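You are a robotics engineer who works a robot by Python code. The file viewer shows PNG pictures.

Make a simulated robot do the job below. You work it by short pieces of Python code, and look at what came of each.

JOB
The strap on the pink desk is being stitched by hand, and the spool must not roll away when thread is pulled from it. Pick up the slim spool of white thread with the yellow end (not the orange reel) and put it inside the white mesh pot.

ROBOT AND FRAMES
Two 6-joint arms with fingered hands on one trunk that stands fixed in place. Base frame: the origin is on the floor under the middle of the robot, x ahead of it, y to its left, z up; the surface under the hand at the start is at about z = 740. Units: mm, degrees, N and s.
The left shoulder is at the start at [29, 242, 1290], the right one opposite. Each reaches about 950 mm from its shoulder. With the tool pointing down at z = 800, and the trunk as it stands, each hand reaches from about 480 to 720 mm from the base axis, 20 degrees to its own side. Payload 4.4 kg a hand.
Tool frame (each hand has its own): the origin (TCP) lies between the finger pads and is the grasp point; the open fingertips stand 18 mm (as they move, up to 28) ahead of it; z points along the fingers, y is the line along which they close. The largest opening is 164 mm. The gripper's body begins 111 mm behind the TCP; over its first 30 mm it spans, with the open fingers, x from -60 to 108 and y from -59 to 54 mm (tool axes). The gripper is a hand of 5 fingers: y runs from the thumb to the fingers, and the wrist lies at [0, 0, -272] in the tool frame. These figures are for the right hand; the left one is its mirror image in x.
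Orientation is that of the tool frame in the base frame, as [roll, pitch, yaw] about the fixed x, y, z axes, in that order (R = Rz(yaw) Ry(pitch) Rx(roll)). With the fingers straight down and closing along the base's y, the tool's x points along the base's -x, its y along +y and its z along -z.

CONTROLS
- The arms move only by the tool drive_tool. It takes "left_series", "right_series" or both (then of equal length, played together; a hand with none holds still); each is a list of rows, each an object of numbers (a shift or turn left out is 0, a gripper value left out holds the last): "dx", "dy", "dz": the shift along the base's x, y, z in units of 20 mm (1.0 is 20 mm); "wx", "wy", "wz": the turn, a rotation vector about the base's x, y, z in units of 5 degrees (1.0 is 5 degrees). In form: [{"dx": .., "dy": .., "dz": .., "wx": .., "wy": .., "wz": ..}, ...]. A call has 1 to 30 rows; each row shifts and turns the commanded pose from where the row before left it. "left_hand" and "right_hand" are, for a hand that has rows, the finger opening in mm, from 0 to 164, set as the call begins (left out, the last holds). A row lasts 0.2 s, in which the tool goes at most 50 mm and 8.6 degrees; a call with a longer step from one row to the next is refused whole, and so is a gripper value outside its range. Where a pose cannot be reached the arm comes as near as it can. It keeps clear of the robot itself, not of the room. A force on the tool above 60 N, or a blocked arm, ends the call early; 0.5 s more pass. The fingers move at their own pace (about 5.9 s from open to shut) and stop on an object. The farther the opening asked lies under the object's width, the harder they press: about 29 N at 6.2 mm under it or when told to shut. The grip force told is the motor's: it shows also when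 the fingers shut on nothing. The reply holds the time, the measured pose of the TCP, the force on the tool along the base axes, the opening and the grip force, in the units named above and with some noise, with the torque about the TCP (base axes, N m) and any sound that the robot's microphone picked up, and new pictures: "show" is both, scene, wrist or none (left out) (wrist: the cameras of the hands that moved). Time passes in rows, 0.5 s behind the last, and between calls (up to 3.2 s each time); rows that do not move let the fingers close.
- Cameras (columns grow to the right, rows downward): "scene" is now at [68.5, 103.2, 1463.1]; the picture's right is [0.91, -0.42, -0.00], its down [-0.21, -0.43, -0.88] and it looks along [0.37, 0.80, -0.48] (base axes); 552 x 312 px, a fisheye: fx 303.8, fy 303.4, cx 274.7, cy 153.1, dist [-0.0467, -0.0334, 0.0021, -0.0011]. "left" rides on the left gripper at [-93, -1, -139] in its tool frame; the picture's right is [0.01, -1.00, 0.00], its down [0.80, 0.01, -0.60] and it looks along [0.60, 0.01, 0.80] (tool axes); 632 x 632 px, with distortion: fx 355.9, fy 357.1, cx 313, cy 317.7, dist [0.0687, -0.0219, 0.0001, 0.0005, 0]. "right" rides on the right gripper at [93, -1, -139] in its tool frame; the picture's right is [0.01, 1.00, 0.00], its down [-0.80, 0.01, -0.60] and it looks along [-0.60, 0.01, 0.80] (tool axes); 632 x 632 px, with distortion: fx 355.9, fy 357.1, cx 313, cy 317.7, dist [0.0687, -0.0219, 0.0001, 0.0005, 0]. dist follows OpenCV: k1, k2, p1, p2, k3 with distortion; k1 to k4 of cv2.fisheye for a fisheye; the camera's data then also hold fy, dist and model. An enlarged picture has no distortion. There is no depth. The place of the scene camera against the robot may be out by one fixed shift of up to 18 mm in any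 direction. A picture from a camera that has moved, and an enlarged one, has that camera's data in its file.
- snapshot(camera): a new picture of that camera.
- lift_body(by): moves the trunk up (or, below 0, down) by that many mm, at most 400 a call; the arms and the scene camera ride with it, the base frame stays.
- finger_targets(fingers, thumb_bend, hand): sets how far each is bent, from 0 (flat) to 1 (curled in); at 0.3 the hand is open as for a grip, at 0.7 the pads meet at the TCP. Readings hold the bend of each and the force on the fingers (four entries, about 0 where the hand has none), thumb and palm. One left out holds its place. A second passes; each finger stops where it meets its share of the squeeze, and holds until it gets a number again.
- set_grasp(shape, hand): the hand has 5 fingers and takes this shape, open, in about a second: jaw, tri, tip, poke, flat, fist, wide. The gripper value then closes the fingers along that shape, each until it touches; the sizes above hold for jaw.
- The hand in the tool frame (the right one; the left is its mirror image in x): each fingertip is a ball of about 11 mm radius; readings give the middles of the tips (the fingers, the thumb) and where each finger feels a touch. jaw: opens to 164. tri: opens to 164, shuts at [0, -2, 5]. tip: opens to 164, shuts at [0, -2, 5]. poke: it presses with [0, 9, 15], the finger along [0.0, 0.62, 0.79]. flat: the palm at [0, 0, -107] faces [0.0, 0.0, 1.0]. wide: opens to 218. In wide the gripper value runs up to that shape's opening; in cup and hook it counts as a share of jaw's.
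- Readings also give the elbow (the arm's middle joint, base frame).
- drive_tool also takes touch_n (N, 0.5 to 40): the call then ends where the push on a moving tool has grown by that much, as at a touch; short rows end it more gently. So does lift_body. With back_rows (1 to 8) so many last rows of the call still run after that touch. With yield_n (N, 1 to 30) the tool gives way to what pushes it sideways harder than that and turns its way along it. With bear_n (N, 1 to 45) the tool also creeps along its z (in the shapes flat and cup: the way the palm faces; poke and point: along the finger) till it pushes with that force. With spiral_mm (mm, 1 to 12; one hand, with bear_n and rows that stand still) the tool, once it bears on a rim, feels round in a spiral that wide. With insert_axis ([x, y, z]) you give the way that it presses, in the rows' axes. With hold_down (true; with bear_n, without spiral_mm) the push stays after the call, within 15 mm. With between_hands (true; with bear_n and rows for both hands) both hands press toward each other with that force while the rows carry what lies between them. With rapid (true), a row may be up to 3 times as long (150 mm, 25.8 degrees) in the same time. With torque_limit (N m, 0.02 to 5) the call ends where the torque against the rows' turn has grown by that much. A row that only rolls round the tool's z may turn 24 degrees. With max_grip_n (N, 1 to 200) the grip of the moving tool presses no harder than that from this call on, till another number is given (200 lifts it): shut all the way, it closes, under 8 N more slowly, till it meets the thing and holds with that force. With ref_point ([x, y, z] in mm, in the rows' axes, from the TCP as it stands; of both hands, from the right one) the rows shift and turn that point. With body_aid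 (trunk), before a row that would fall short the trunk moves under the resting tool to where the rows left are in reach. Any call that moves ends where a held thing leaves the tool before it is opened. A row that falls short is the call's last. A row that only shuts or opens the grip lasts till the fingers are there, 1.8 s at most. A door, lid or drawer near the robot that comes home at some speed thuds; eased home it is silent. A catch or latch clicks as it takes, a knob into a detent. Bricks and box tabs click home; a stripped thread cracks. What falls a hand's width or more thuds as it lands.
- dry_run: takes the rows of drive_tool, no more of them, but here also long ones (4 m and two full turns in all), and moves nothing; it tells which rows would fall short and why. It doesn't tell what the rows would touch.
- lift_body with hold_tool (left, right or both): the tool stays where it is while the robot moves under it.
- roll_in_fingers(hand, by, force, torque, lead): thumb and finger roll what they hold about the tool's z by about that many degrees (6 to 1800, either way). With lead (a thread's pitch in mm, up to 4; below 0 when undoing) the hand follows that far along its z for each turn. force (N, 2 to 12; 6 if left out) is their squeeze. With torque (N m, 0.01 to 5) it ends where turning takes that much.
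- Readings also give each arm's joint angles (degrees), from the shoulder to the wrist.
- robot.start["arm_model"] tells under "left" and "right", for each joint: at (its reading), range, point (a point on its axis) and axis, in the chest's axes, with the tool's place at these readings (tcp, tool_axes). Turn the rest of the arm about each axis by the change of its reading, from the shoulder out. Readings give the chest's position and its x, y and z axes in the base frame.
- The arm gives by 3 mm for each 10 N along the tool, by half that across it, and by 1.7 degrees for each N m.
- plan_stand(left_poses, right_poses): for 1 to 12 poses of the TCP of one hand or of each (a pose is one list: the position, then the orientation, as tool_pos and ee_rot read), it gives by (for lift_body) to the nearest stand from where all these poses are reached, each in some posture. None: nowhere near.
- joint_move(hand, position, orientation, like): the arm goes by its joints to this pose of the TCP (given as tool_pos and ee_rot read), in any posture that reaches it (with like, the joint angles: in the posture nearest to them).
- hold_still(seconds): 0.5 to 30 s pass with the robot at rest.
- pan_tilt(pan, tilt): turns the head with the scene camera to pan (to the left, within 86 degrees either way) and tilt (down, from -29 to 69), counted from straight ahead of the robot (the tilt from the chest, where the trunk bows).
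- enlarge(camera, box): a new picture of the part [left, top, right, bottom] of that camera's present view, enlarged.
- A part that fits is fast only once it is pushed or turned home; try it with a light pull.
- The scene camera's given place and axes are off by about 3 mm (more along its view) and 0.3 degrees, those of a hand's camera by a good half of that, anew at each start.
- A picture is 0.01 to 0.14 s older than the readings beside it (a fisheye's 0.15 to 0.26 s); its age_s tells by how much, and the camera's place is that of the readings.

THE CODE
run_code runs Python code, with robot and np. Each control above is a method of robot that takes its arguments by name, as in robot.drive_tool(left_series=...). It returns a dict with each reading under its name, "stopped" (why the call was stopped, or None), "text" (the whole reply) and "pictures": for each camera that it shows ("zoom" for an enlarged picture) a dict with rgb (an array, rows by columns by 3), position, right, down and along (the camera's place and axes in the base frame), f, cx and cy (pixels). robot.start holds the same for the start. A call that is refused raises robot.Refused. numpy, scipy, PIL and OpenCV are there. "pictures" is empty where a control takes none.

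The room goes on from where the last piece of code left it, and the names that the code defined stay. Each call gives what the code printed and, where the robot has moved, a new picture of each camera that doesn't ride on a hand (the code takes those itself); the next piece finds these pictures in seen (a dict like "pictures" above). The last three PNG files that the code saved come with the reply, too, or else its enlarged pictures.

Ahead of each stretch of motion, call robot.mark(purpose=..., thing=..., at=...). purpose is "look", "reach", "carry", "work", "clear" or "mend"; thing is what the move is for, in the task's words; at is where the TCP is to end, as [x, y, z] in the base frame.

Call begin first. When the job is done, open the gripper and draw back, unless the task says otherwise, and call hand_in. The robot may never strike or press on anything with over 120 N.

Request:
begin()

```text
The code runs in /workdir/runs/start0.
time_s: 0.0
left_tool_pos: [397.5, 511.8, 1109.4]
left_ee_rot: [-179.8, -0.2, -180.0]
left_ft_force: [0.3, -0.3, 0.0]
left_wrist_torque: [-0.01, -0.01, 0.0]
left_finger_gap: 163.9
left_gripper_force: 0.1
left_shape: jaw
left_bend: [0.3, 0.3]
left_finger forces: [0.0, 0.1, 0.0, 0.0, 0.0, 0.0]
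left_fingertips: [[-43.2, 93.0, 6.2], [-13.5, 92.5, 5.9], [14.1, 93.0, 5.5], [42.0, 92.9, 6.1], [0.2, -96.6, 2.7]]
left_joint angles: [14.9, 92.4, 0.0, 106.4, -83.5, 102.1, -68.8]
left_elbow: [82.1, 591.9, 1313.1]
right_tool_pos: [624.7, 31.8, 1011.7]
right_ee_rot: [-179.9, -0.1, 179.9]
right_ft_force: [-0.3, -0.3, -0.2]
right_wrist_torque: [0.0, -0.05, -0.02]
right_finger_gap: 163.7
right_gripper_force: 0.1
right_shape: jaw
right_bend: [0.3, 0.3]
right_finger forces: [0.0, 0.1, 0.0, 0.1, 0.0, 0.0]
right_fingertips: [[43.8, 93.1, 7.2], [13.9, 92.8, 6.7], [-13.6, 93.3, 7.4], [-42.7, 92.3, 6.7], [-0.4, -96.7, 3.6]]
right_joint angles: [68.4, -9.5, 0.0, 54.6, 6.6, -116.8, -62.1]
right_elbow: [346.2, -112.0, 1166.0]
trunk travel left (down, up): [-541.0, 201.0]
chest position: [10.1, 5.6, 1287.4]
chest axes: [[0.9998, -0.0003, -0.0176], [0.0002, 1.0, -0.0043], [0.0176, 0.0043, 0.9998]]
head pan, tilt: [64.9, 28.3]
at 0 s; pictures: scene
```

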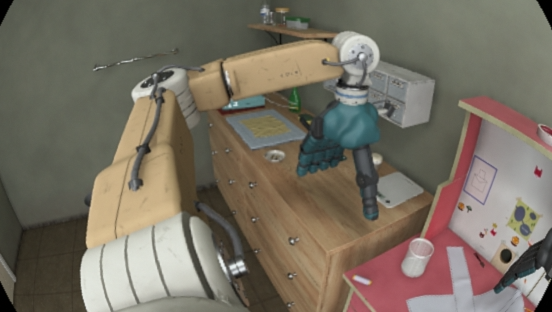

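```python
print(robot.start.keys())
print(robot.start['arm_model'])
robot.mark(purpose="look", thing="the pink desk with the spool and the pot", at=[397.5, 511.8, 1109.4])
r = robot.pan_tilt(pan=22, tilt=48)
print(r['text'])
from PIL import Image
p=r['pictures']['scene']
print({k:v for k,v in p.items() if k!='rgb'})
Image.fromarray(p['rgb']).resize((1656,936),Image.LANCZOS).save('s1.png')
```

```text
dict_keys(['stopped', 'text', 'time_s', 'left_tool_pos', 'left_ee_rot', 'left_ft_force', 'left_wrist_torque', 'left_finger_gap', 'left_gripper_force', 'left_shape', 'left_bend', 'left_finger forces', 'left_fingertips', 'left_joint angles', 'left_elbow', 'right_tool_pos', 'right_ee_rot', 'right_ft_force', 'right_wrist_torque', 'right_finger_gap', 'right_gripper_force', 'right_shape', 'right_bend', 'right_finger forces', 'right_fingertips', 'right_joint angles', 'right_elbow', 'trunk travel left (down, up)', 'chest position', 'chest axes', 'head pan, tilt', 'pictures', 'arm_model'])
{'left': {'at': [14.86, 92.45, 0.0, 106.43, -83.46, 102.06, -68.79], 'range': [[-66.0, 170.0], [-23.0, 147.0], [0.0, 0.0], [2.0, 144.0], [-164.0, 164.0], [-115.0, 115.0], [-172.0, 172.0]], 'point': [[12.0, 164.8, 1.8], [17.5, 236.6, 2.8], [24.4, 342.3, 8.7], [70.2, 586.5, 30.2], [175.3, 578.2, 57.5], [376.7, 499.3, 107.3], [377.7, 499.6, 52.4]], 'axis': [[0.0019, -0.954, -0.2997], [0.965, -0.0768, 0.2506], [0.0, 0.0, 0.0], [0.2539, 0.0374, -0.9665], [-0.9073, 0.3555, -0.2246], [0.3619, 0.9321, 0.0133], [-0.0198, -0.0066, 0.9998]], 'slides': [False, False, False, False, False, False, False], 'tcp': [382.0, 501.1, -164.6], 'tool_axes': [[-0.9998, 0.0003, -0.0198], [0.0002, 1.0, 0.0066], [0.0198, 0.0066, -0.9998]]}, 'right': {'at': [68.38, -9.49, 0.0, 54.59, 6.57, -116.81, -62.08], 'range': [[-66.0,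 170.0], [-23.0, 147.0], [0.0, 0.0], [2.0, 144.0], [-164.0, 164.0], [-115.0, 115.0], [-172.0, 172.0]], 'point': [[12.1, -176.0, 0.3], [31.8, -244.1, 13.0], [120.2, -208.7, -33.8], [337.7, -117.8, -115.3], [433.4, -71.0, -93.1], [606.3, 21.0, 11.5], [607.5, 21.4, -43.5]], 'axis': [[-0.0017, -0.9566, 0.2914], [-0.363, -0.2709, -0.8916], [0.0, 0.0, 0.0], [0.4168, -0.903, 0.1047], [0.7787, 0.4141, 0.4714], [0.4678, -0.8838, 0.0037], [0.022, 0.0075, -0.9997]], 'slides': [False, False, False, False, False, False, False], 'tcp': [612.3, 23.0, -260.4], 'tool_axes': [[-0.9998, 0.0005, -0.022], [0.0004, 1.0, 0.0075], [0.022, 0.0075, -0.9997]]}}
time_s: 1.5
left_tool_pos: [397.2, 511.8, 1109.3]
left_ee_rot: [-179.7, -0.4, -180.0]
left_ft_force: [0.0, -0.4, -0.8]
left_wrist_torque: [0.02, 0.0, 0.01]
left_finger_gap: 163.9
left_gripper_force: 0.1
left_shape: jaw
left_bend: [0.3, 0.3]
left_finger forces: [0.1, 0.1, 0.0, 0.0, 0.1, 0.0]
left_fingertips: [[-43.2, 93.0, 6.2], [-13.5, 92.5, 5.9], [14.1, 93.0, 5.5], [42.0, 92.9, 6.1], [0.2, -96.6, 2.7]]
left_joint angles: [15.0, 92.3, 0.0, 106.3, -83.5, 102.3, -68.8]
left_elbow: [82.6, 592.4, 1313.3]
right_tool_pos: [624.7, 31.5, 1011.4]
right_ee_rot: [-179.9, -0.2, 179.8]
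right_ft_force: [-0.6, -0.4, -0.9]
right_wrist_torque: [0.0, -0.03, 0.02]
right_finger_gap: 163.7
right_gripper_force: 0.0
right_shape: jaw
right_bend: [0.3, 0.3]
right_finger forces: [0.0, 0.0, 0.0, 0.1, 0.0, 0.1]
right_fingertips: [[43.8, 93.1, 7.2], [13.9, 92.8, 6.7], [-13.6, 93.3, 7.4], [-42.7, 92.3, 6.7], [-0.4, -96.7, 3.6]]
right_joint angles: [68.4, -9.5, 0.0, 54.5, 6.6, -116.8, -62.1]
right_elbow: [346.8, -113.1, 1167.6]
trunk travel left (down, up): [-541.0, 201.0]
chest position: [10.1, 5.5, 1287.4]
chest axes: [[0.9998, -0.0001, -0.0176], [0.0, 1.0, -0.0043], [0.0176, 0.0043, 0.9998]]
head pan, tilt: [22.0, 48.1]
{'position': array([ 107.1,   40.1, 1428.6]), 'right': array([ 0.3754, -0.9269,  0.0016]), 'down': array([-0.6937, -0.2821, -0.6627]), 'along': array([ 0.6147,  0.2476, -0.7489]), 'f': 303.8, 'cx': 274.7, 'cy': 153.1, 'fy': 303.4, 'dist': array([-0.0467, -0.0334,  0.0021, -0.0011]), 'model': 'fisheye', 'age_s': 0.223}
at 2 s; pictures: scene, s1.png
```

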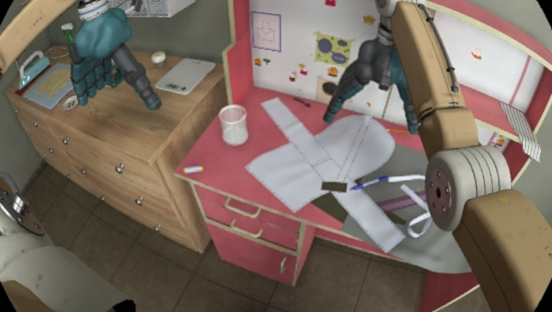

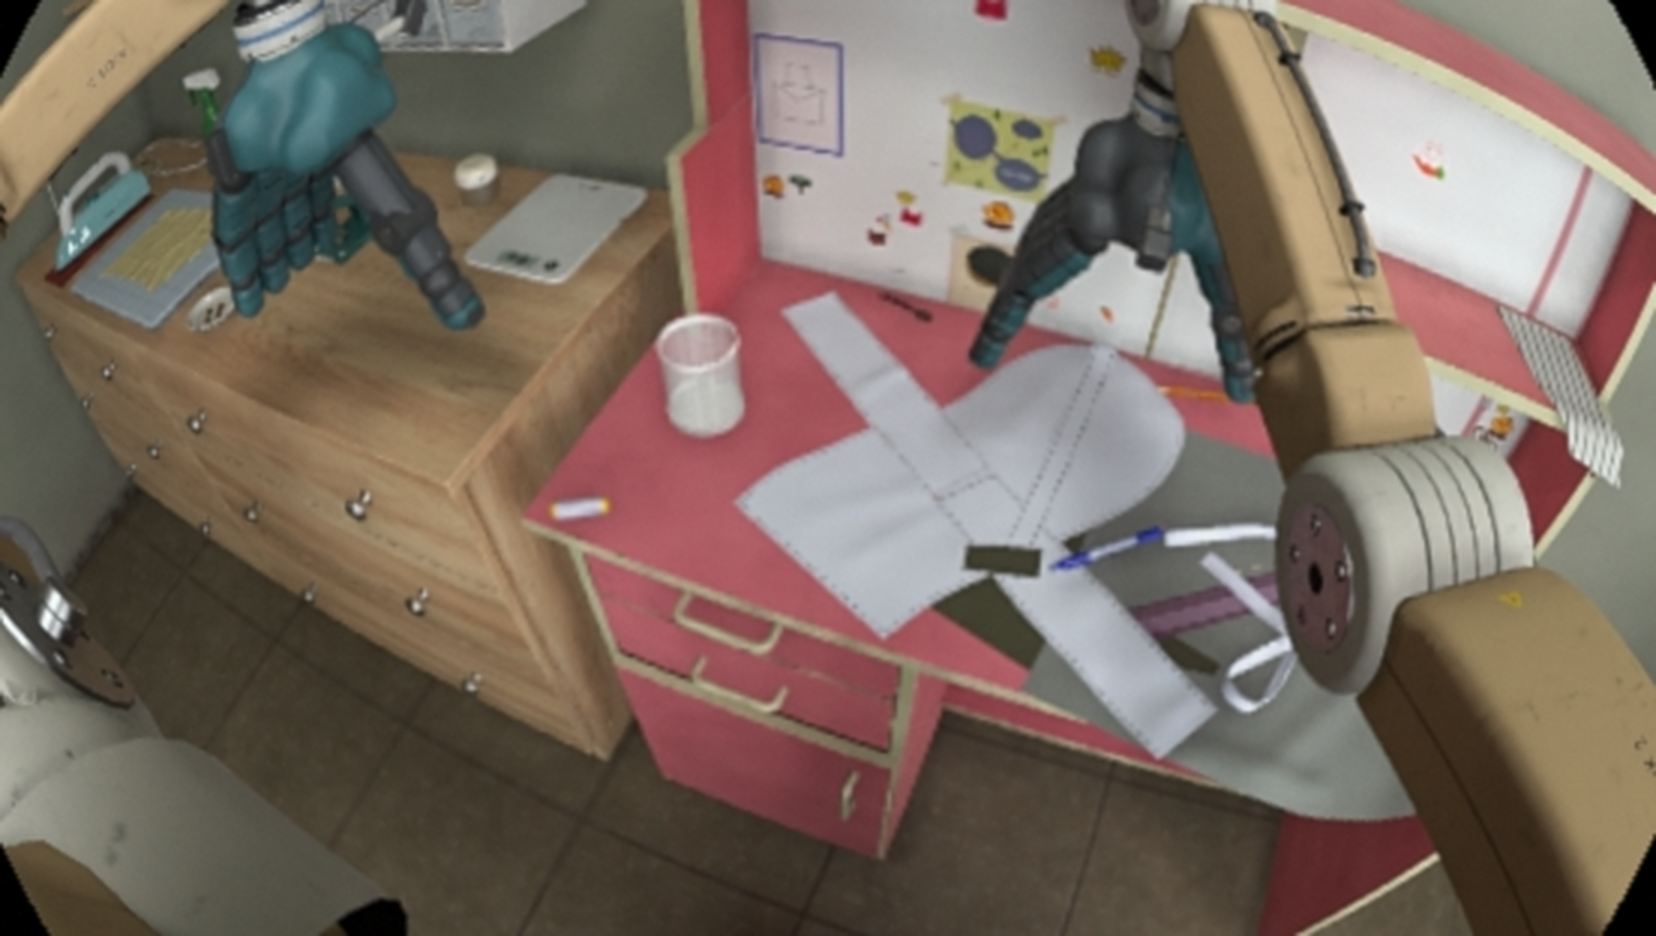

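```python
S1=p
z1=robot.enlarge(camera='scene',box=[165,90,265,190])['pictures']['zoom']
print({k:v for k,v in z1.items() if k!='rgb'}, z1['rgb'].shape)
Image.fromarray(z1['rgb']).save('z1.png')
L0=robot.snapshot(camera='left')['pictures']['left']
R0=robot.snapshot(camera='right')['pictures']['right']
for P in (L0,R0): print({k:v for k,v in P.items() if k!='rgb'})
Image.fromarray(L0['rgb']).resize((1264,1264),Image.LANCZOS).save('l0.png')
Image.fromarray(R0['rgb']).resize((1264,1264),Image.LANCZOS).save('r0.png')
```

```text
{'position': array([ 107.1,   40.1, 1428.6]), 'right': array([ 0.3754, -0.9269,  0.0016]), 'down': array([-0.6937, -0.2821, -0.6627]), 'along': array([ 0.6147,  0.2476, -0.7489]), 'f': 1551.1, 'cx': 601.3, 'cy': 348.9, 'age_s': 0.223} (552, 552, 3)
{'position': array([ 490.5,  510.9, 1247. ]), 'right': array([-0.0128, -0.9999,  0.0027]), 'down': array([-0.7975,  0.0119,  0.6033]), 'along': array([-0.6033,  0.0055, -0.7975]), 'f': 355.9, 'cx': 313.0, 'cy': 317.7, 'fy': 357.1, 'dist': array([ 0.0687, -0.0219,  0.0001,  0.0005,  0.    ]), 'model': 'radial', 'age_s': 0.096}
{'position': array([ 532. ,   30.5, 1150. ]), 'right': array([-0.0117,  0.9999, -0.002 ]), 'down': array([0.8024, 0.0106, 0.5967]), 'along': array([ 0.5967,  0.0055, -0.8025]), 'f': 355.9, 'cx': 313.0, 'cy': 317.7, 'fy': 357.1, 'dist': array([ 0.0687, -0.0219,  0.0001,  0.0005,  0.    ]), 'model': 'radial', 'age_s': 0.103}
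at 2 s; pictures: z1.png, l0.png, r0.png
```

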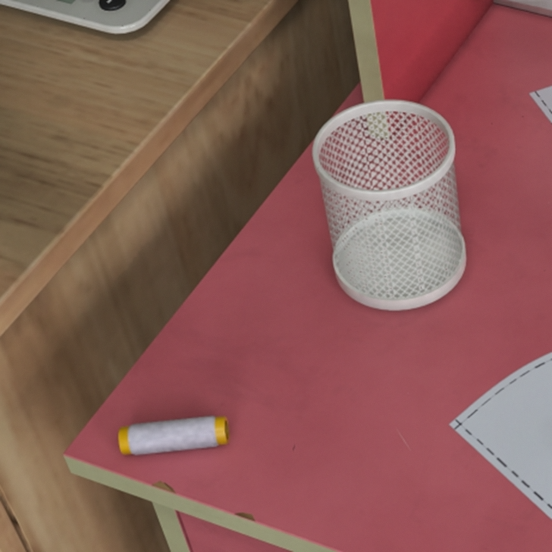

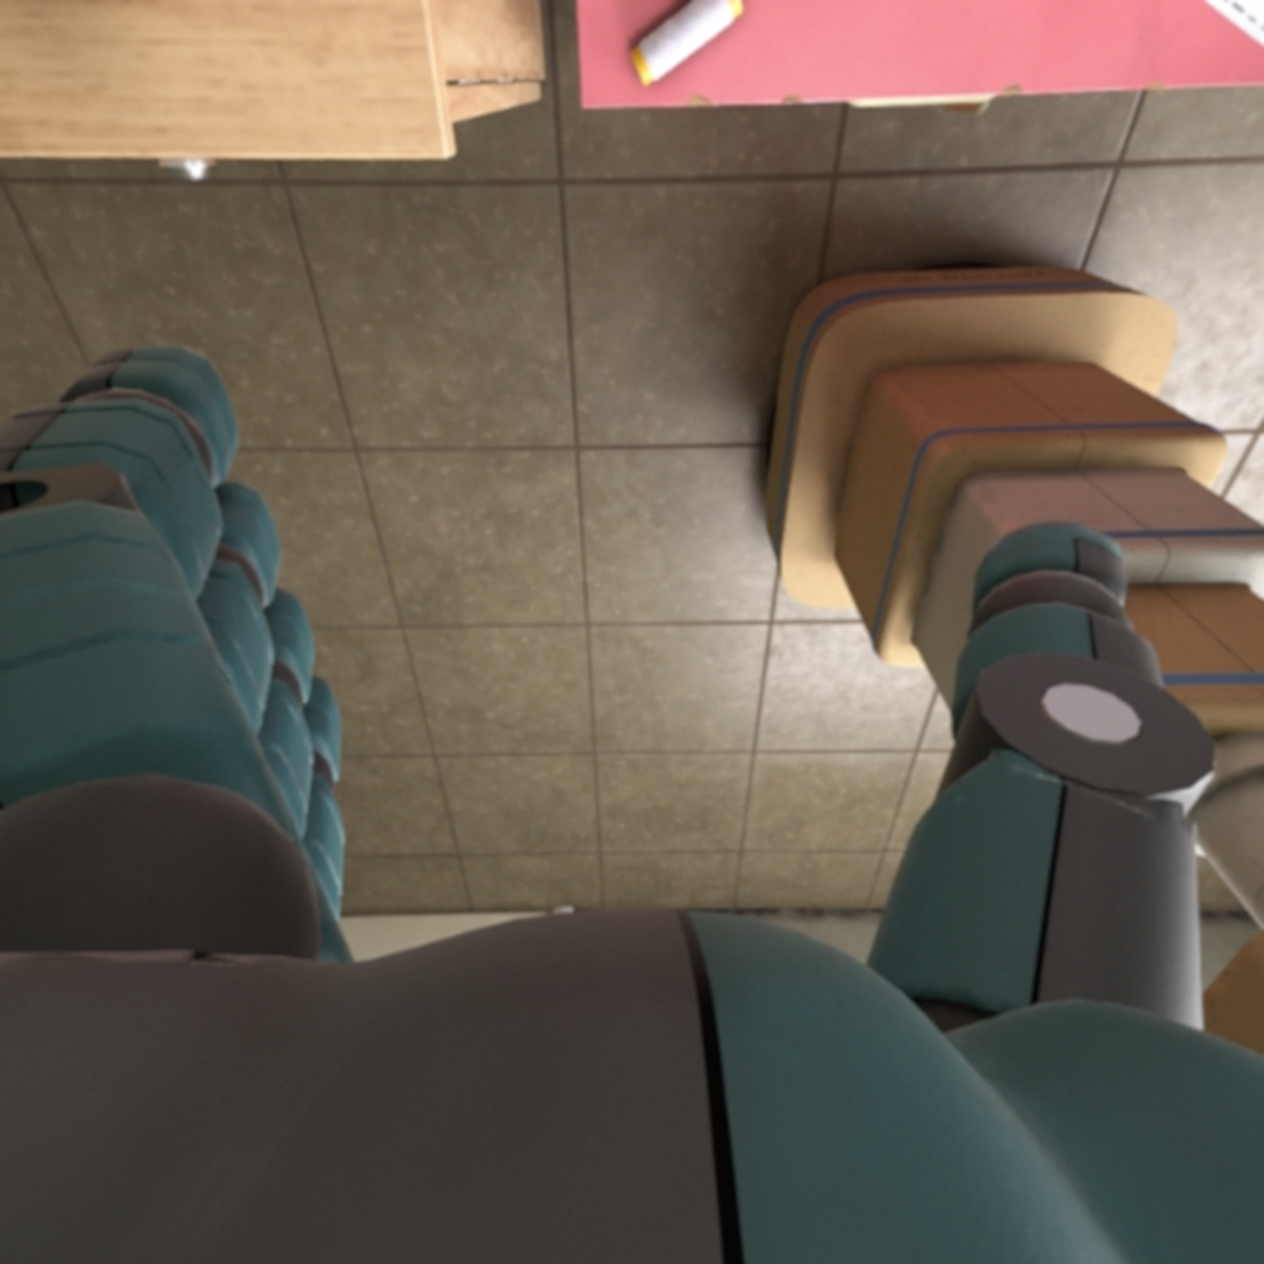

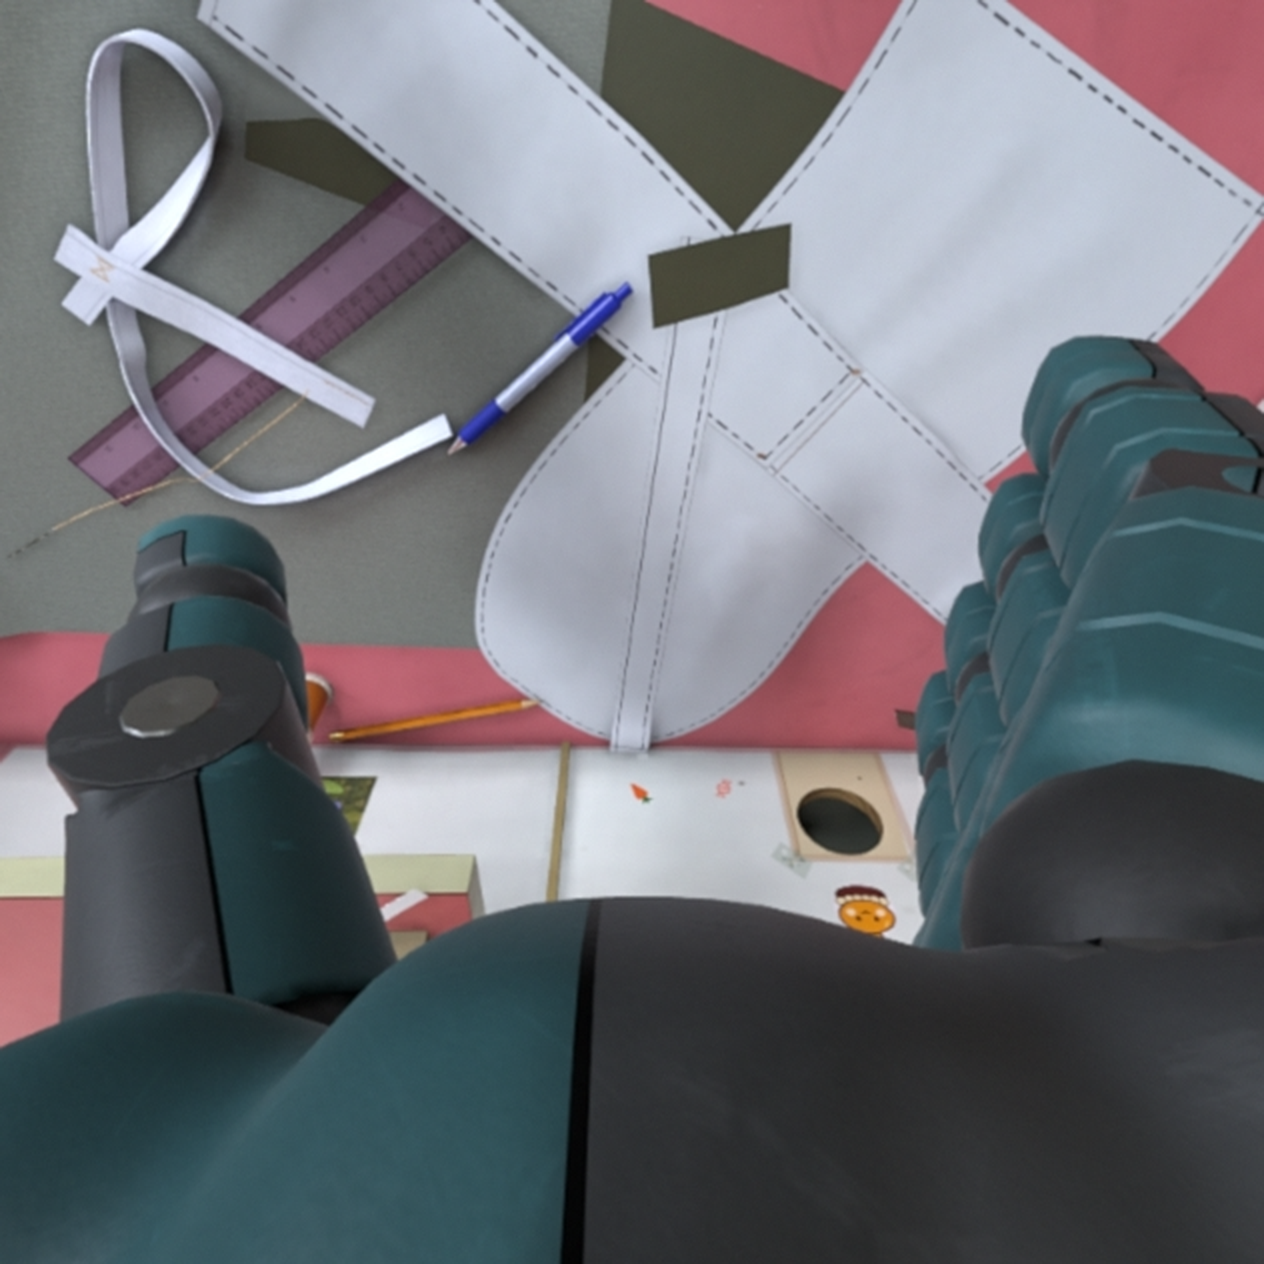

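```python
import cv2
from scipy.spatial.transform import Rotation as Rot
def ray(P,u,v):
    K=np.array([[P['f'],0,P['cx']],[0,P.get('fy',P['f']),P['cy']],[0,0,1.]])
    pt=np.array([[[u,v]]],float)
    if P.get('model')=='fisheye':
        n=cv2.fisheye.undistortPoints(pt,K,np.array(P['dist'],float))[0,0]
    elif 'dist' in P and P['dist'] is not None:
        n=cv2.undistortPoints(pt,K,np.array(P['dist'],float))[0,0]
    else:
        n=[(u-P['cx'])/P['f'],(v-P['cy'])/P.get('fy',P['f'])]
    d=n[0]*np.array(P['right'])+n[1]*np.array(P['down'])+np.array(P['along'])
    return np.array(P['position'],float), d/np.linalg.norm(d)
def onz(P,u,v,z):
    o,d=ray(P,u,v); return o+d*(z-o[2])/d[2]
def proj(P,X):
    X=np.atleast_2d(X)-np.array(P['position'])
    c=np.stack([X@P['right'],X@P['down'],X@P['along']],1)
    K=np.array([[P['f'],0,P['cx']],[0,P.get('fy',P['f']),P['cy']],[0,0,1.]])
    if P.get('model')=='fisheye':
        return cv2.fisheye.projectPoints(c[None],np.zeros(3),np.zeros(3),K,np.array(P['dist'],float))[0][0]
    D=np.array(P['dist'],float) if P.get('dist') is not None else np.zeros(5)
    return cv2.projectPoints(c,np.zeros(3),np.zeros(3),K,D)[0][:,0]
def tri(rays):
    A=np.zeros((3,3));b=np.zeros(3)
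    for o,d in rays:
        M=np.eye(3)-np.outer(d,d);A+=M;b+=M@o
    X=np.linalg.solve(A,b)
    return X,[np.linalg.norm(np.cross(X-o,d)) for o,d in rays]
np.set_printoptions(precision=2,suppress=True)
print('corner',tri([ray(z1,65,456),ray(L0,582/2-.25,107/2-.25)]))
print('spool left end',tri([ray(z1,121,441),ray(L0,638/2,68/2)]))
for nm,uv,z in [('spoolL',(121,441),748),('spoolR',(226,430),748),('potbase',(399,260),740),('corner',(65,456),740)]:
    print(nm,onz(z1,*uv,z))
z2=robot.enlarge(camera='scene',box=[170,145,220,195])['pictures']['zoom']
z3=robot.enlarge(camera='scene',box=[205,97,261,153])['pictures']['zoom']
z4=robot.enlarge(camera='left',box=[280,0,390,110])['pictures']['zoom']
for n,z in (('z2',z2),('z3',z3),('z4',z4)):
    print({k:v for k,v in z.items() if k!='rgb'}, z['rgb'].shape)
    Image.fromarray(z['rgb']).resize((z['rgb'].shape[1]*2,z['rgb'].shape[0]*2),Image.LANCZOS).save(n+'.png')
```

```text
corner (array([485.13, 529.2 , 728.83]), [np.float64(9.085082461197016), np.float64(9.085082461197192)])
spool left end (array([500.59, 497.8 , 739.24]), [np.float64(7.985271648660648), np.float64(7.985271648660798)])
spoolL [501.67 486.96 748.  ]
spoolR [530.42 436.96 748.  ]
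potbase [693.42 412.57 740.  ]
corner [485.52 515.15 740.  ]
{'position': array([ 107.1,   40.1, 1428.6]), 'right': array([ 0.38, -0.93,  0.  ]), 'down': array([-0.69, -0.28, -0.66]), 'along': array([ 0.61,  0.25, -0.75]), 'f': 2059.2, 'cx': 838.7, 'cy': 154.5, 'age_s': 0.223} (552, 552, 3)
{'position': array([ 107.1,   40.1, 1428.6]), 'right': array([ 0.38, -0.93,  0.  ]), 'down': array([-0.69, -0.28, -0.66]), 'along': array([ 0.61,  0.25, -0.75]), 'f': 2059.2, 'cx': 567.0, 'cy': 473.3, 'age_s': 0.223} (552, 552, 3)
{'position': array([ 490.5,  510.9, 1247. ]), 'right': array([-0.01, -1.  ,  0.  ]), 'down': array([-0.8 ,  0.01,  0.6 ]), 'along': array([-0.6 ,  0.01, -0.8 ]), 'f': 2089.0, 'cx': 190.2, 'cy': 1803.0, 'age_s': 0.096} (632, 632, 3)
at 2 s; pictures: z2.png, z3.png, z4.png
```

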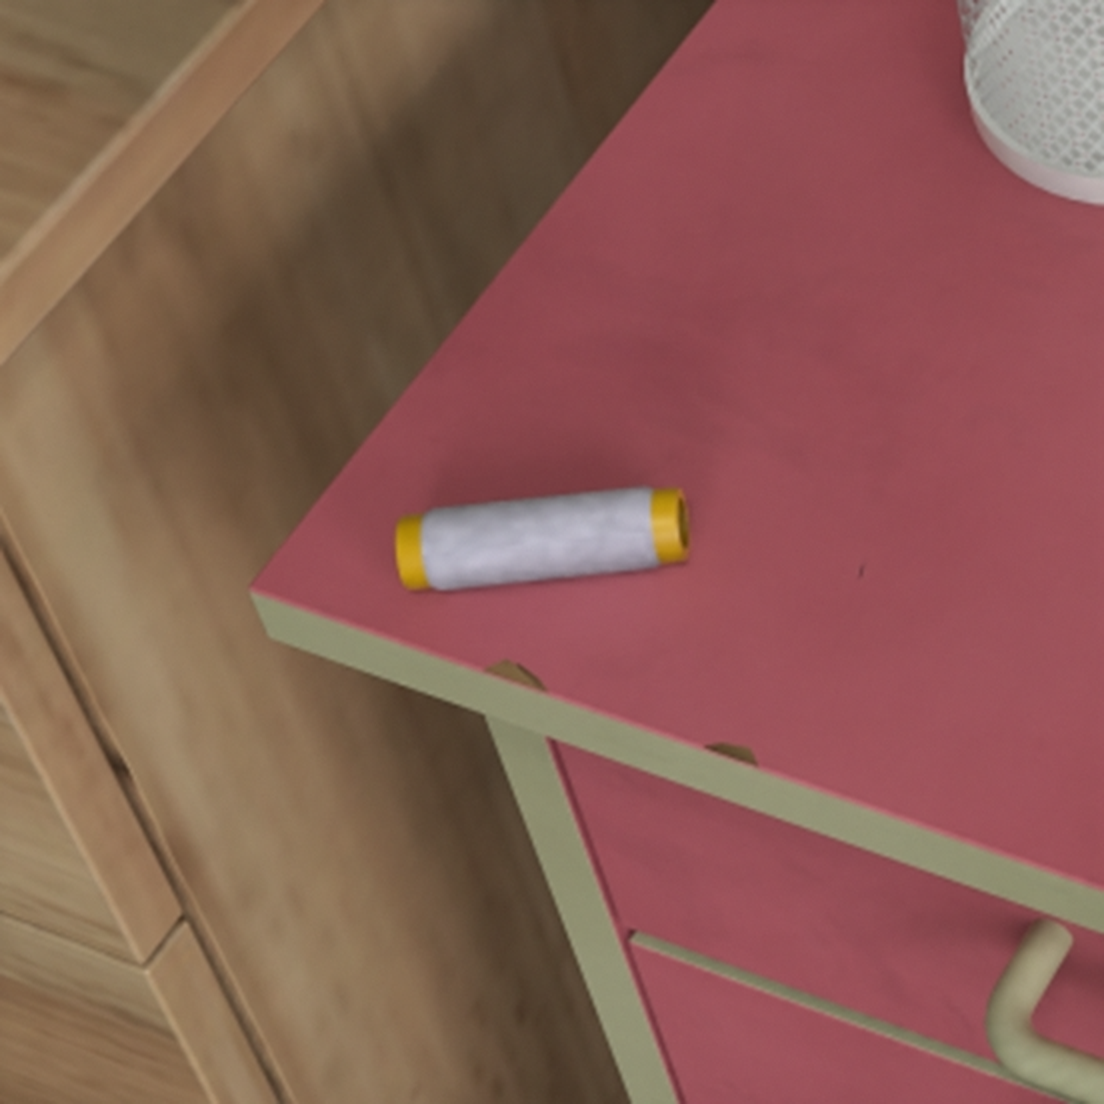

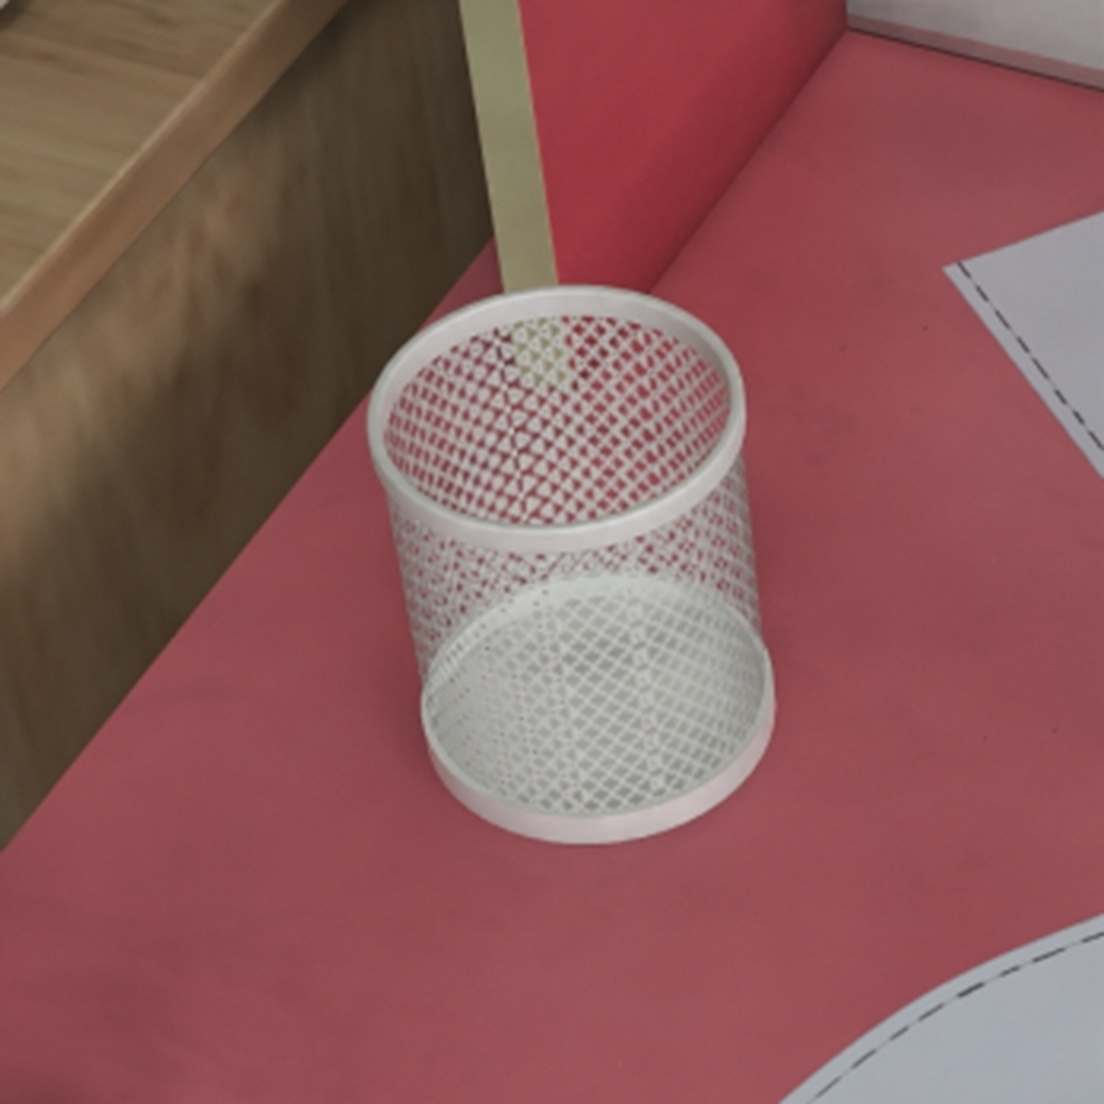

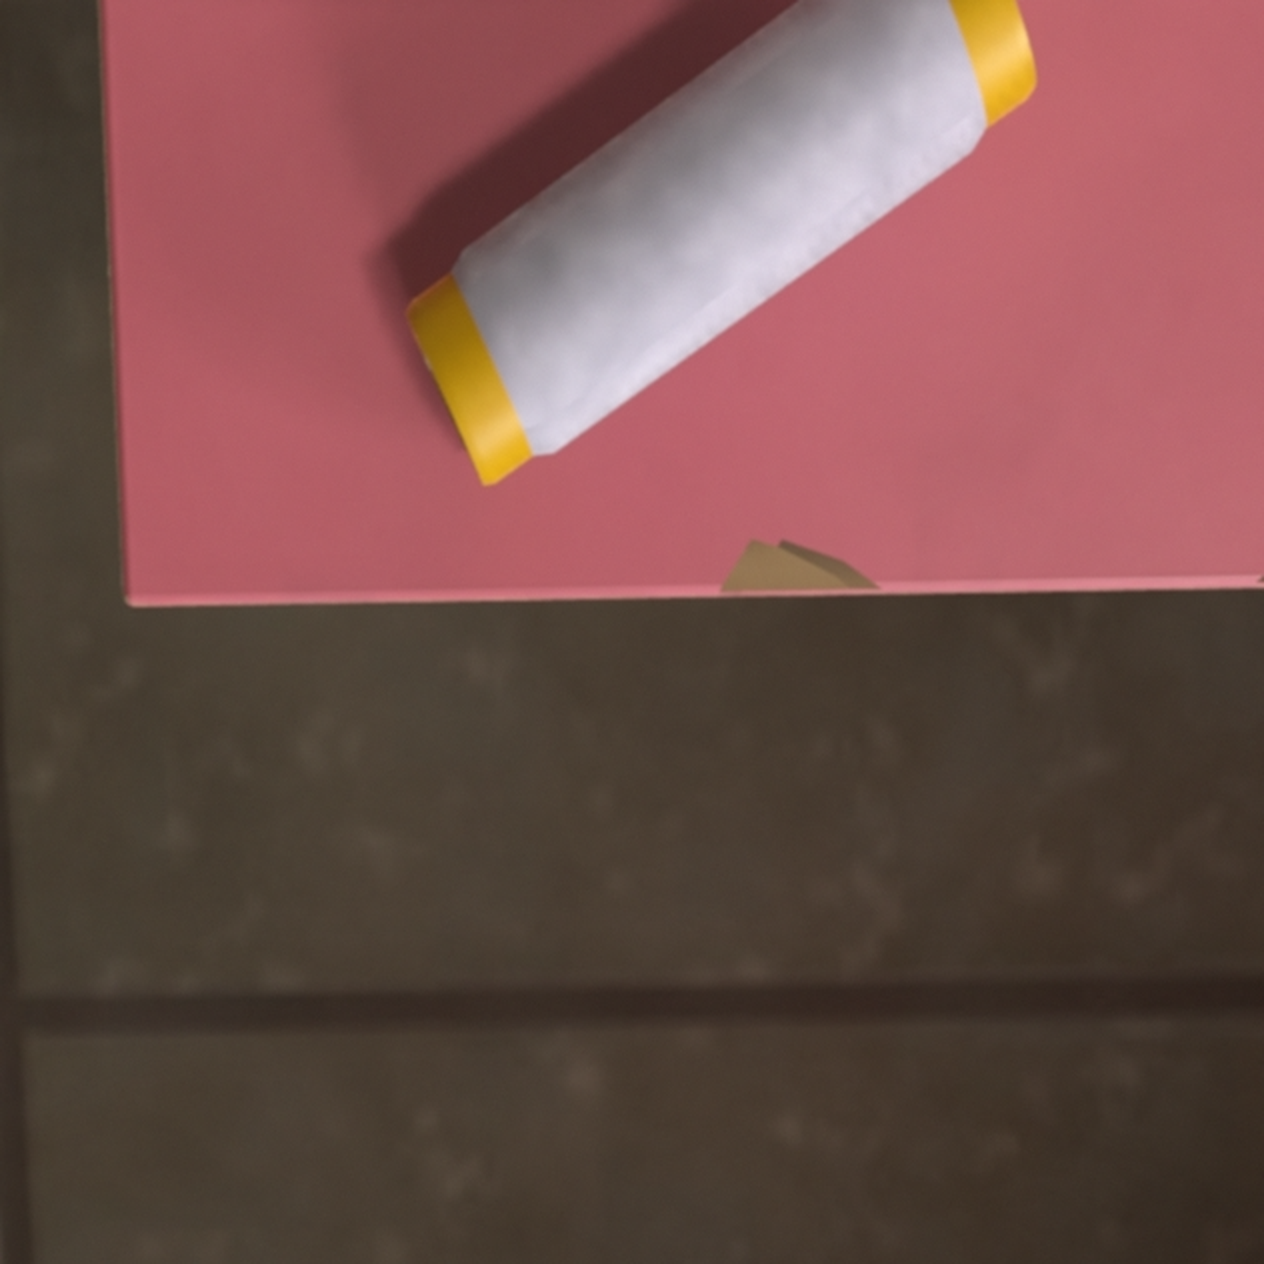

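```python
def h(u,v): return (u/2-.25,v/2-.25)
for z in (735,740,745):
    print(z,'corner L',onz(z4,*h(129,605),z),'scene',onz(z2,*h(251,589),z))
    print('  chip L',onz(z4,*h(878,587),z),'scene',onz(z2,*h(545,690),z))
    print('  spool L',onz(z4,*h(447,396),z+8),onz(z4,*h(998,5),z+8),'scene',onz(z2,*h(404,554),z+8),onz(z2,*h(684,524),z+8))
z5=robot.enlarge(camera='scene',box=[235,105,385,255])['pictures']['zoom']
Image.fromarray(z5['rgb']).resize((1104,1104),Image.LANCZOS).save('z5.png')
z6=robot.enlarge(camera='scene',box=[120,0,300,180])['pictures']['zoom']
Image.fromarray(z6['rgb']).resize((1104,1104),Image.LANCZOS).save('z6.png')
z7=robot.enlarge(camera='right',box=[290,0,632,342])['pictures']['zoom']
Image.fromarray(z7['rgb']).resize((1264,1264),Image.LANCZOS).save('z7.png')
```

```text
735 corner L [478.19 534.7  735.  ] scene [489.12 519.94 735.  ]
  chip L [478.68 460.22 735.  ] scene [489.89 447.85 735.  ]
  spool L [494.23 503.12 743.  ] [521.98 452.57 743.  ] scene [504.69 489.98 743.  ] [533.94 439.49 743.  ]
740 corner L [478.31 534.47 740.  ] scene [486.37 516.48 740.  ]
  chip L [478.8  460.71 740.  ] scene [487.13 444.91 740.  ]
  spool L [494.19 503.2  748.  ] [521.67 453.15 748.  ] scene [501.79 486.7  748.  ] [530.82 436.58 748.  ]
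745 corner L [478.43 534.24 745.  ] scene [483.61 513.02 745.  ]
  chip L [478.92 461.21 745.  ] scene [484.37 441.97 745.  ]
  spool L [494.15 503.28 753.  ] [521.35 453.73 753.  ] scene [498.89 483.42 753.  ] [527.71 433.67 753.  ]
at 2 s; pictures: z5.png, z6.png, z7.png
```

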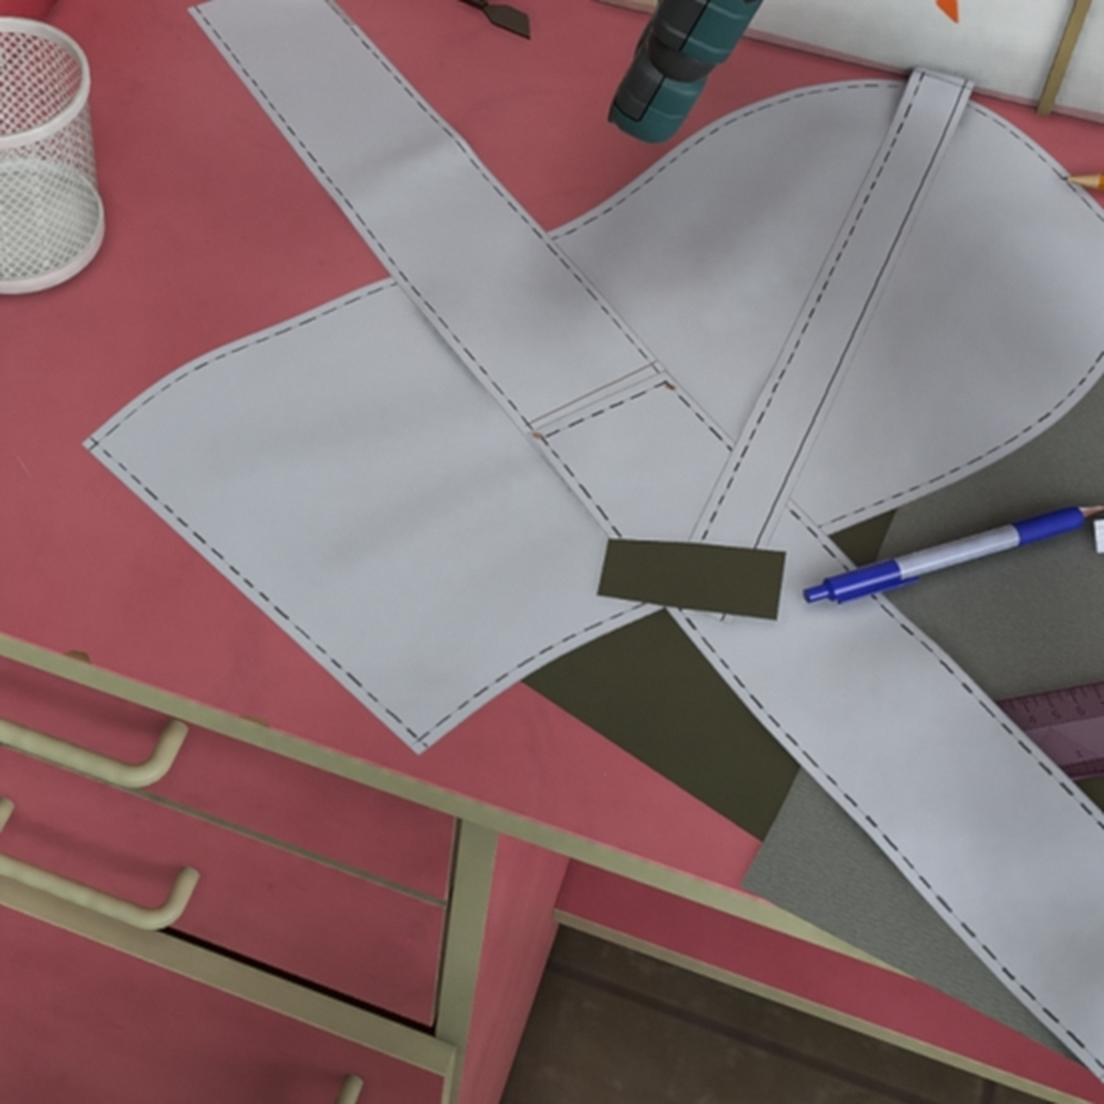

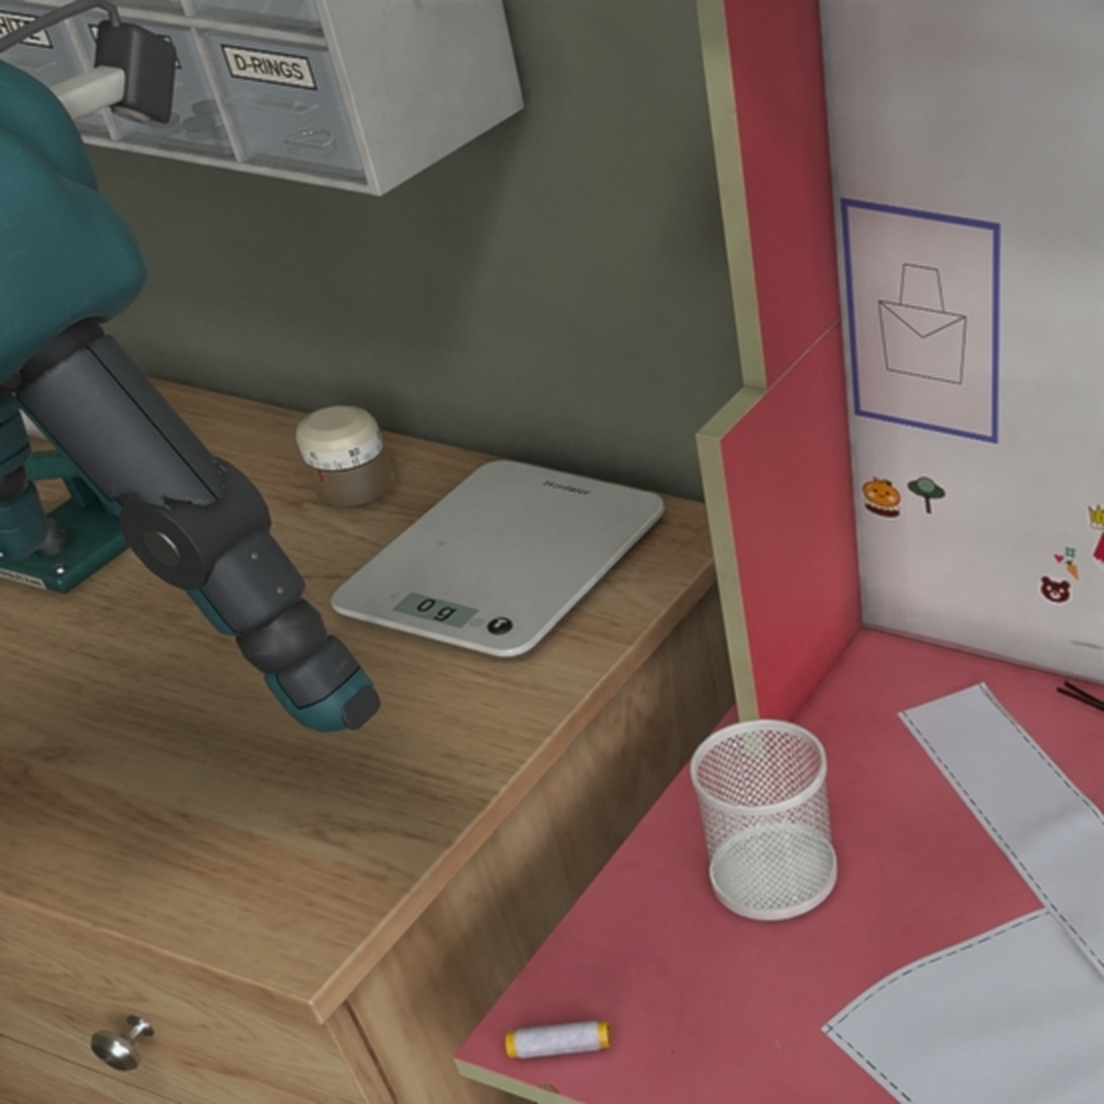

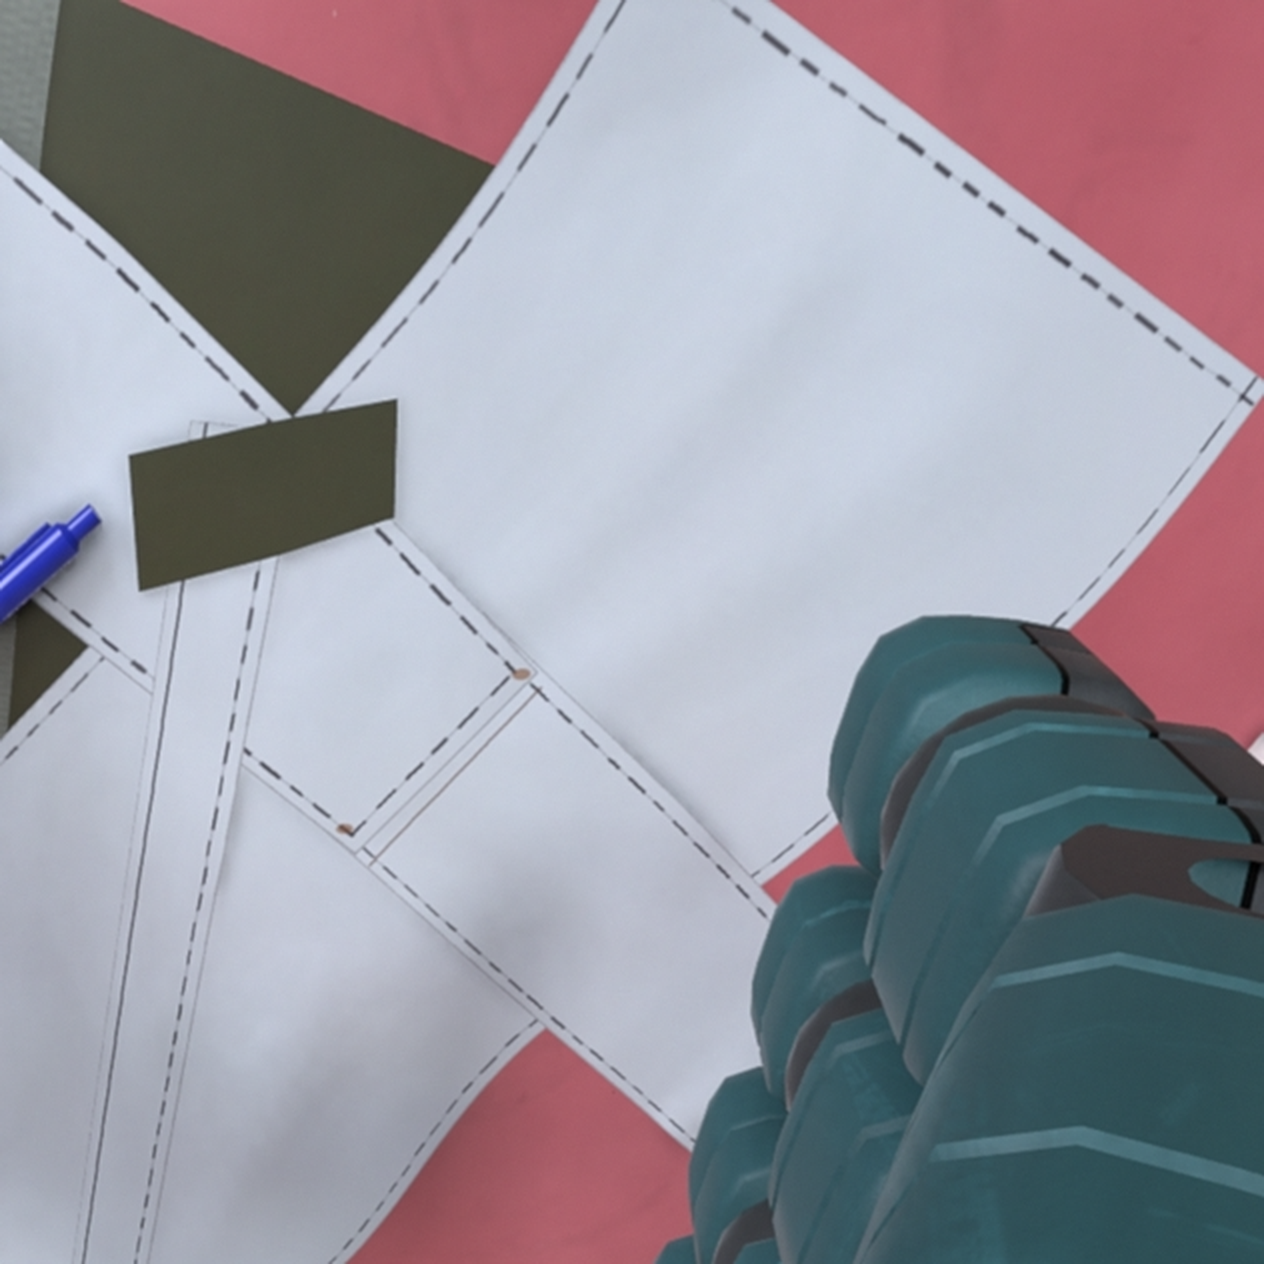

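```python
from scipy.optimize import least_squares
pairs=[(ray(z5,*h(597,595)),ray(z7,*h(398,399))),
(ray(z5,*h(608,539)),ray(z7,*h(395,517))),
(ray(z5,*h(786,551)),ray(z7,*h(139,591))),
(ray(z5,*h(778,620)),ray(z7,*h(129,455))),
(ray(z5,*h(537,436)),ray(z7,*h(521,674))),
(ray(z5,*h(670,386)),ray(z7,*h(344,829))),
(ray(z5,*h(95,444)),ray(z7,*h(1245,397))),
(ray(z5,*h(523,681)),ray(z7,*h(496,165))),
(ray(z5,*h(548,232)),ray(z7,*h(547,1029))),
(ray(z5,*h(390,277)),ray(z7,*h(762,885))),
(ray(z2,*h(251,589)),ray(z4,*h(129,605))),
(ray(z2,*h(545,690)),ray(z4,*h(878,587))),
(ray(z2,*h(404,554)),ray(z4,*h(447,396))),
(ray(z6,*h(311,1004)),ray(L0,*h(446,156))),
]
def res(s):
    out=[]
    for (o1,d1),(o2,d2) in pairs:
        n=np.cross(d1,d2);n/=np.linalg.norm(n)
        out.append((o1+s-o2)@n)
    return np.array(out)
def res2(s):
    r_=list(res(s))
    for i in (6,7,10,11):
        (o1,d1),(o2,d2)=pairs[i]
        r_.append((tri([(o1+s,d1),(o2,d2)])[0][2]-740)*0.3)
    return np.array(r_)
for f in (res,res2):
    sol=least_squares(f,np.zeros(3));s=sol.x;print(s,sol.fun)
    for (o1,d1),(o2,d2) in pairs: print(tri([(o1+s,d1),(o2,d2)])[0])
shift=s
def sh(P):
    Q=dict(P);Q['position']=np.array(P['position'])+shift;return Q
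# pot
top=[(368,425),(385,372),(440,322),(505,295),(580,285),(650,296),(715,335),(744,390)]
bot=[(424,730),(445,778),(500,826),(580,844),(660,828),(730,785),(772,722)]
def circ(pts):
    pts=np.array(pts)[:,:2]
    f=lambda q:np.linalg.norm(pts-q[:2],axis=1)-q[2]
    s=least_squares(f,[*pts.mean(0),40]);return s.x,s.fun
print(circ([onz(sh(z3),*h(*q),740) for q in bot]))
for z in (825,830,835,840,845): print(z,circ([onz(sh(z3),*h(*q),z) for q in top]))
print('panel foot',onz(sh(z3),*h(572,390),740),onz(sh(z3),*h(848,30),740))
```

```text
[-11.18  13.63  -0.27] [-0.15  0.17  0.15 -0.65  0.63  0.86 -0.55 -1.02  0.05  0.56 -0.59  0.8
  0.86 -0.96]
[582.27 111.55 741.39]
[610.66 114.99 741.81]
[629.98  45.2  744.99]
[595.82  41.   744.38]
[652.83 158.61 740.8 ]
[700.47 112.25 742.79]
[579.52 336.11 737.33]
[532.53 127.56 740.85]
[771.65 190.67 743.07]
[719.35 250.66 739.16]
[478.37 534.58 733.57]
[478.4  460.56 735.87]
[493.9  503.4  742.64]
[459.38 608.23 770.82]
[-11.28  13.39   0.83] [-0.16  0.18 -0.03 -0.85  0.78  0.93 -0.13 -1.01  0.41  0.98 -0.61  0.67
  0.77 -0.84 -0.6   0.54 -1.68 -1.03]
[582.13 111.32 742.55]
[610.41 114.73 743.09]
[629.62  45.06 746.43]
[595.61  40.86 745.63]
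[652.45 158.26 742.19]
[699.74 111.93 744.58]
[579.54 335.84 738.01]
[532.53 127.34 741.79]
[770.73 190.15 744.83]
[718.91 250.19 740.42]
[478.4  534.53 734.41]
[478.46 460.59 736.58]
[493.93 503.38 743.45]
[459.4  608.08 771.76]
(array([681.69, 425.54,  40.43]), array([ 0.33, -0.9 ,  0.27,  0.91, -0.25, -0.91,  0.55]))
825 (array([692.21, 431.88,  41.41]), array([ 0.34, -0.14, -0.41, -0.17,  0.39,  0.34, -0.26, -0.1 ]))
830 (array([687.28, 428.75,  41.07]), array([ 0.34, -0.14, -0.41, -0.17,  0.38,  0.34, -0.26, -0.1 ]))
835 (array([682.35, 425.62,  40.72]), array([ 0.34, -0.14, -0.4 , -0.16,  0.38,  0.34, -0.25, -0.1 ]))
840 (array([677.41, 422.49,  40.38]), array([ 0.33, -0.13, -0.4 , -0.16,  0.38,  0.34, -0.25, -0.1 ]))
845 (array([672.48, 419.36,  40.04]), array([ 0.33, -0.13, -0.4 , -0.16,  0.37,  0.33, -0.25, -0.09]))
panel foot [782.94 484.58 740.  ] [947.59 483.24 740.  ]
at 2 s; pictures: none, as the robot has not moved
```

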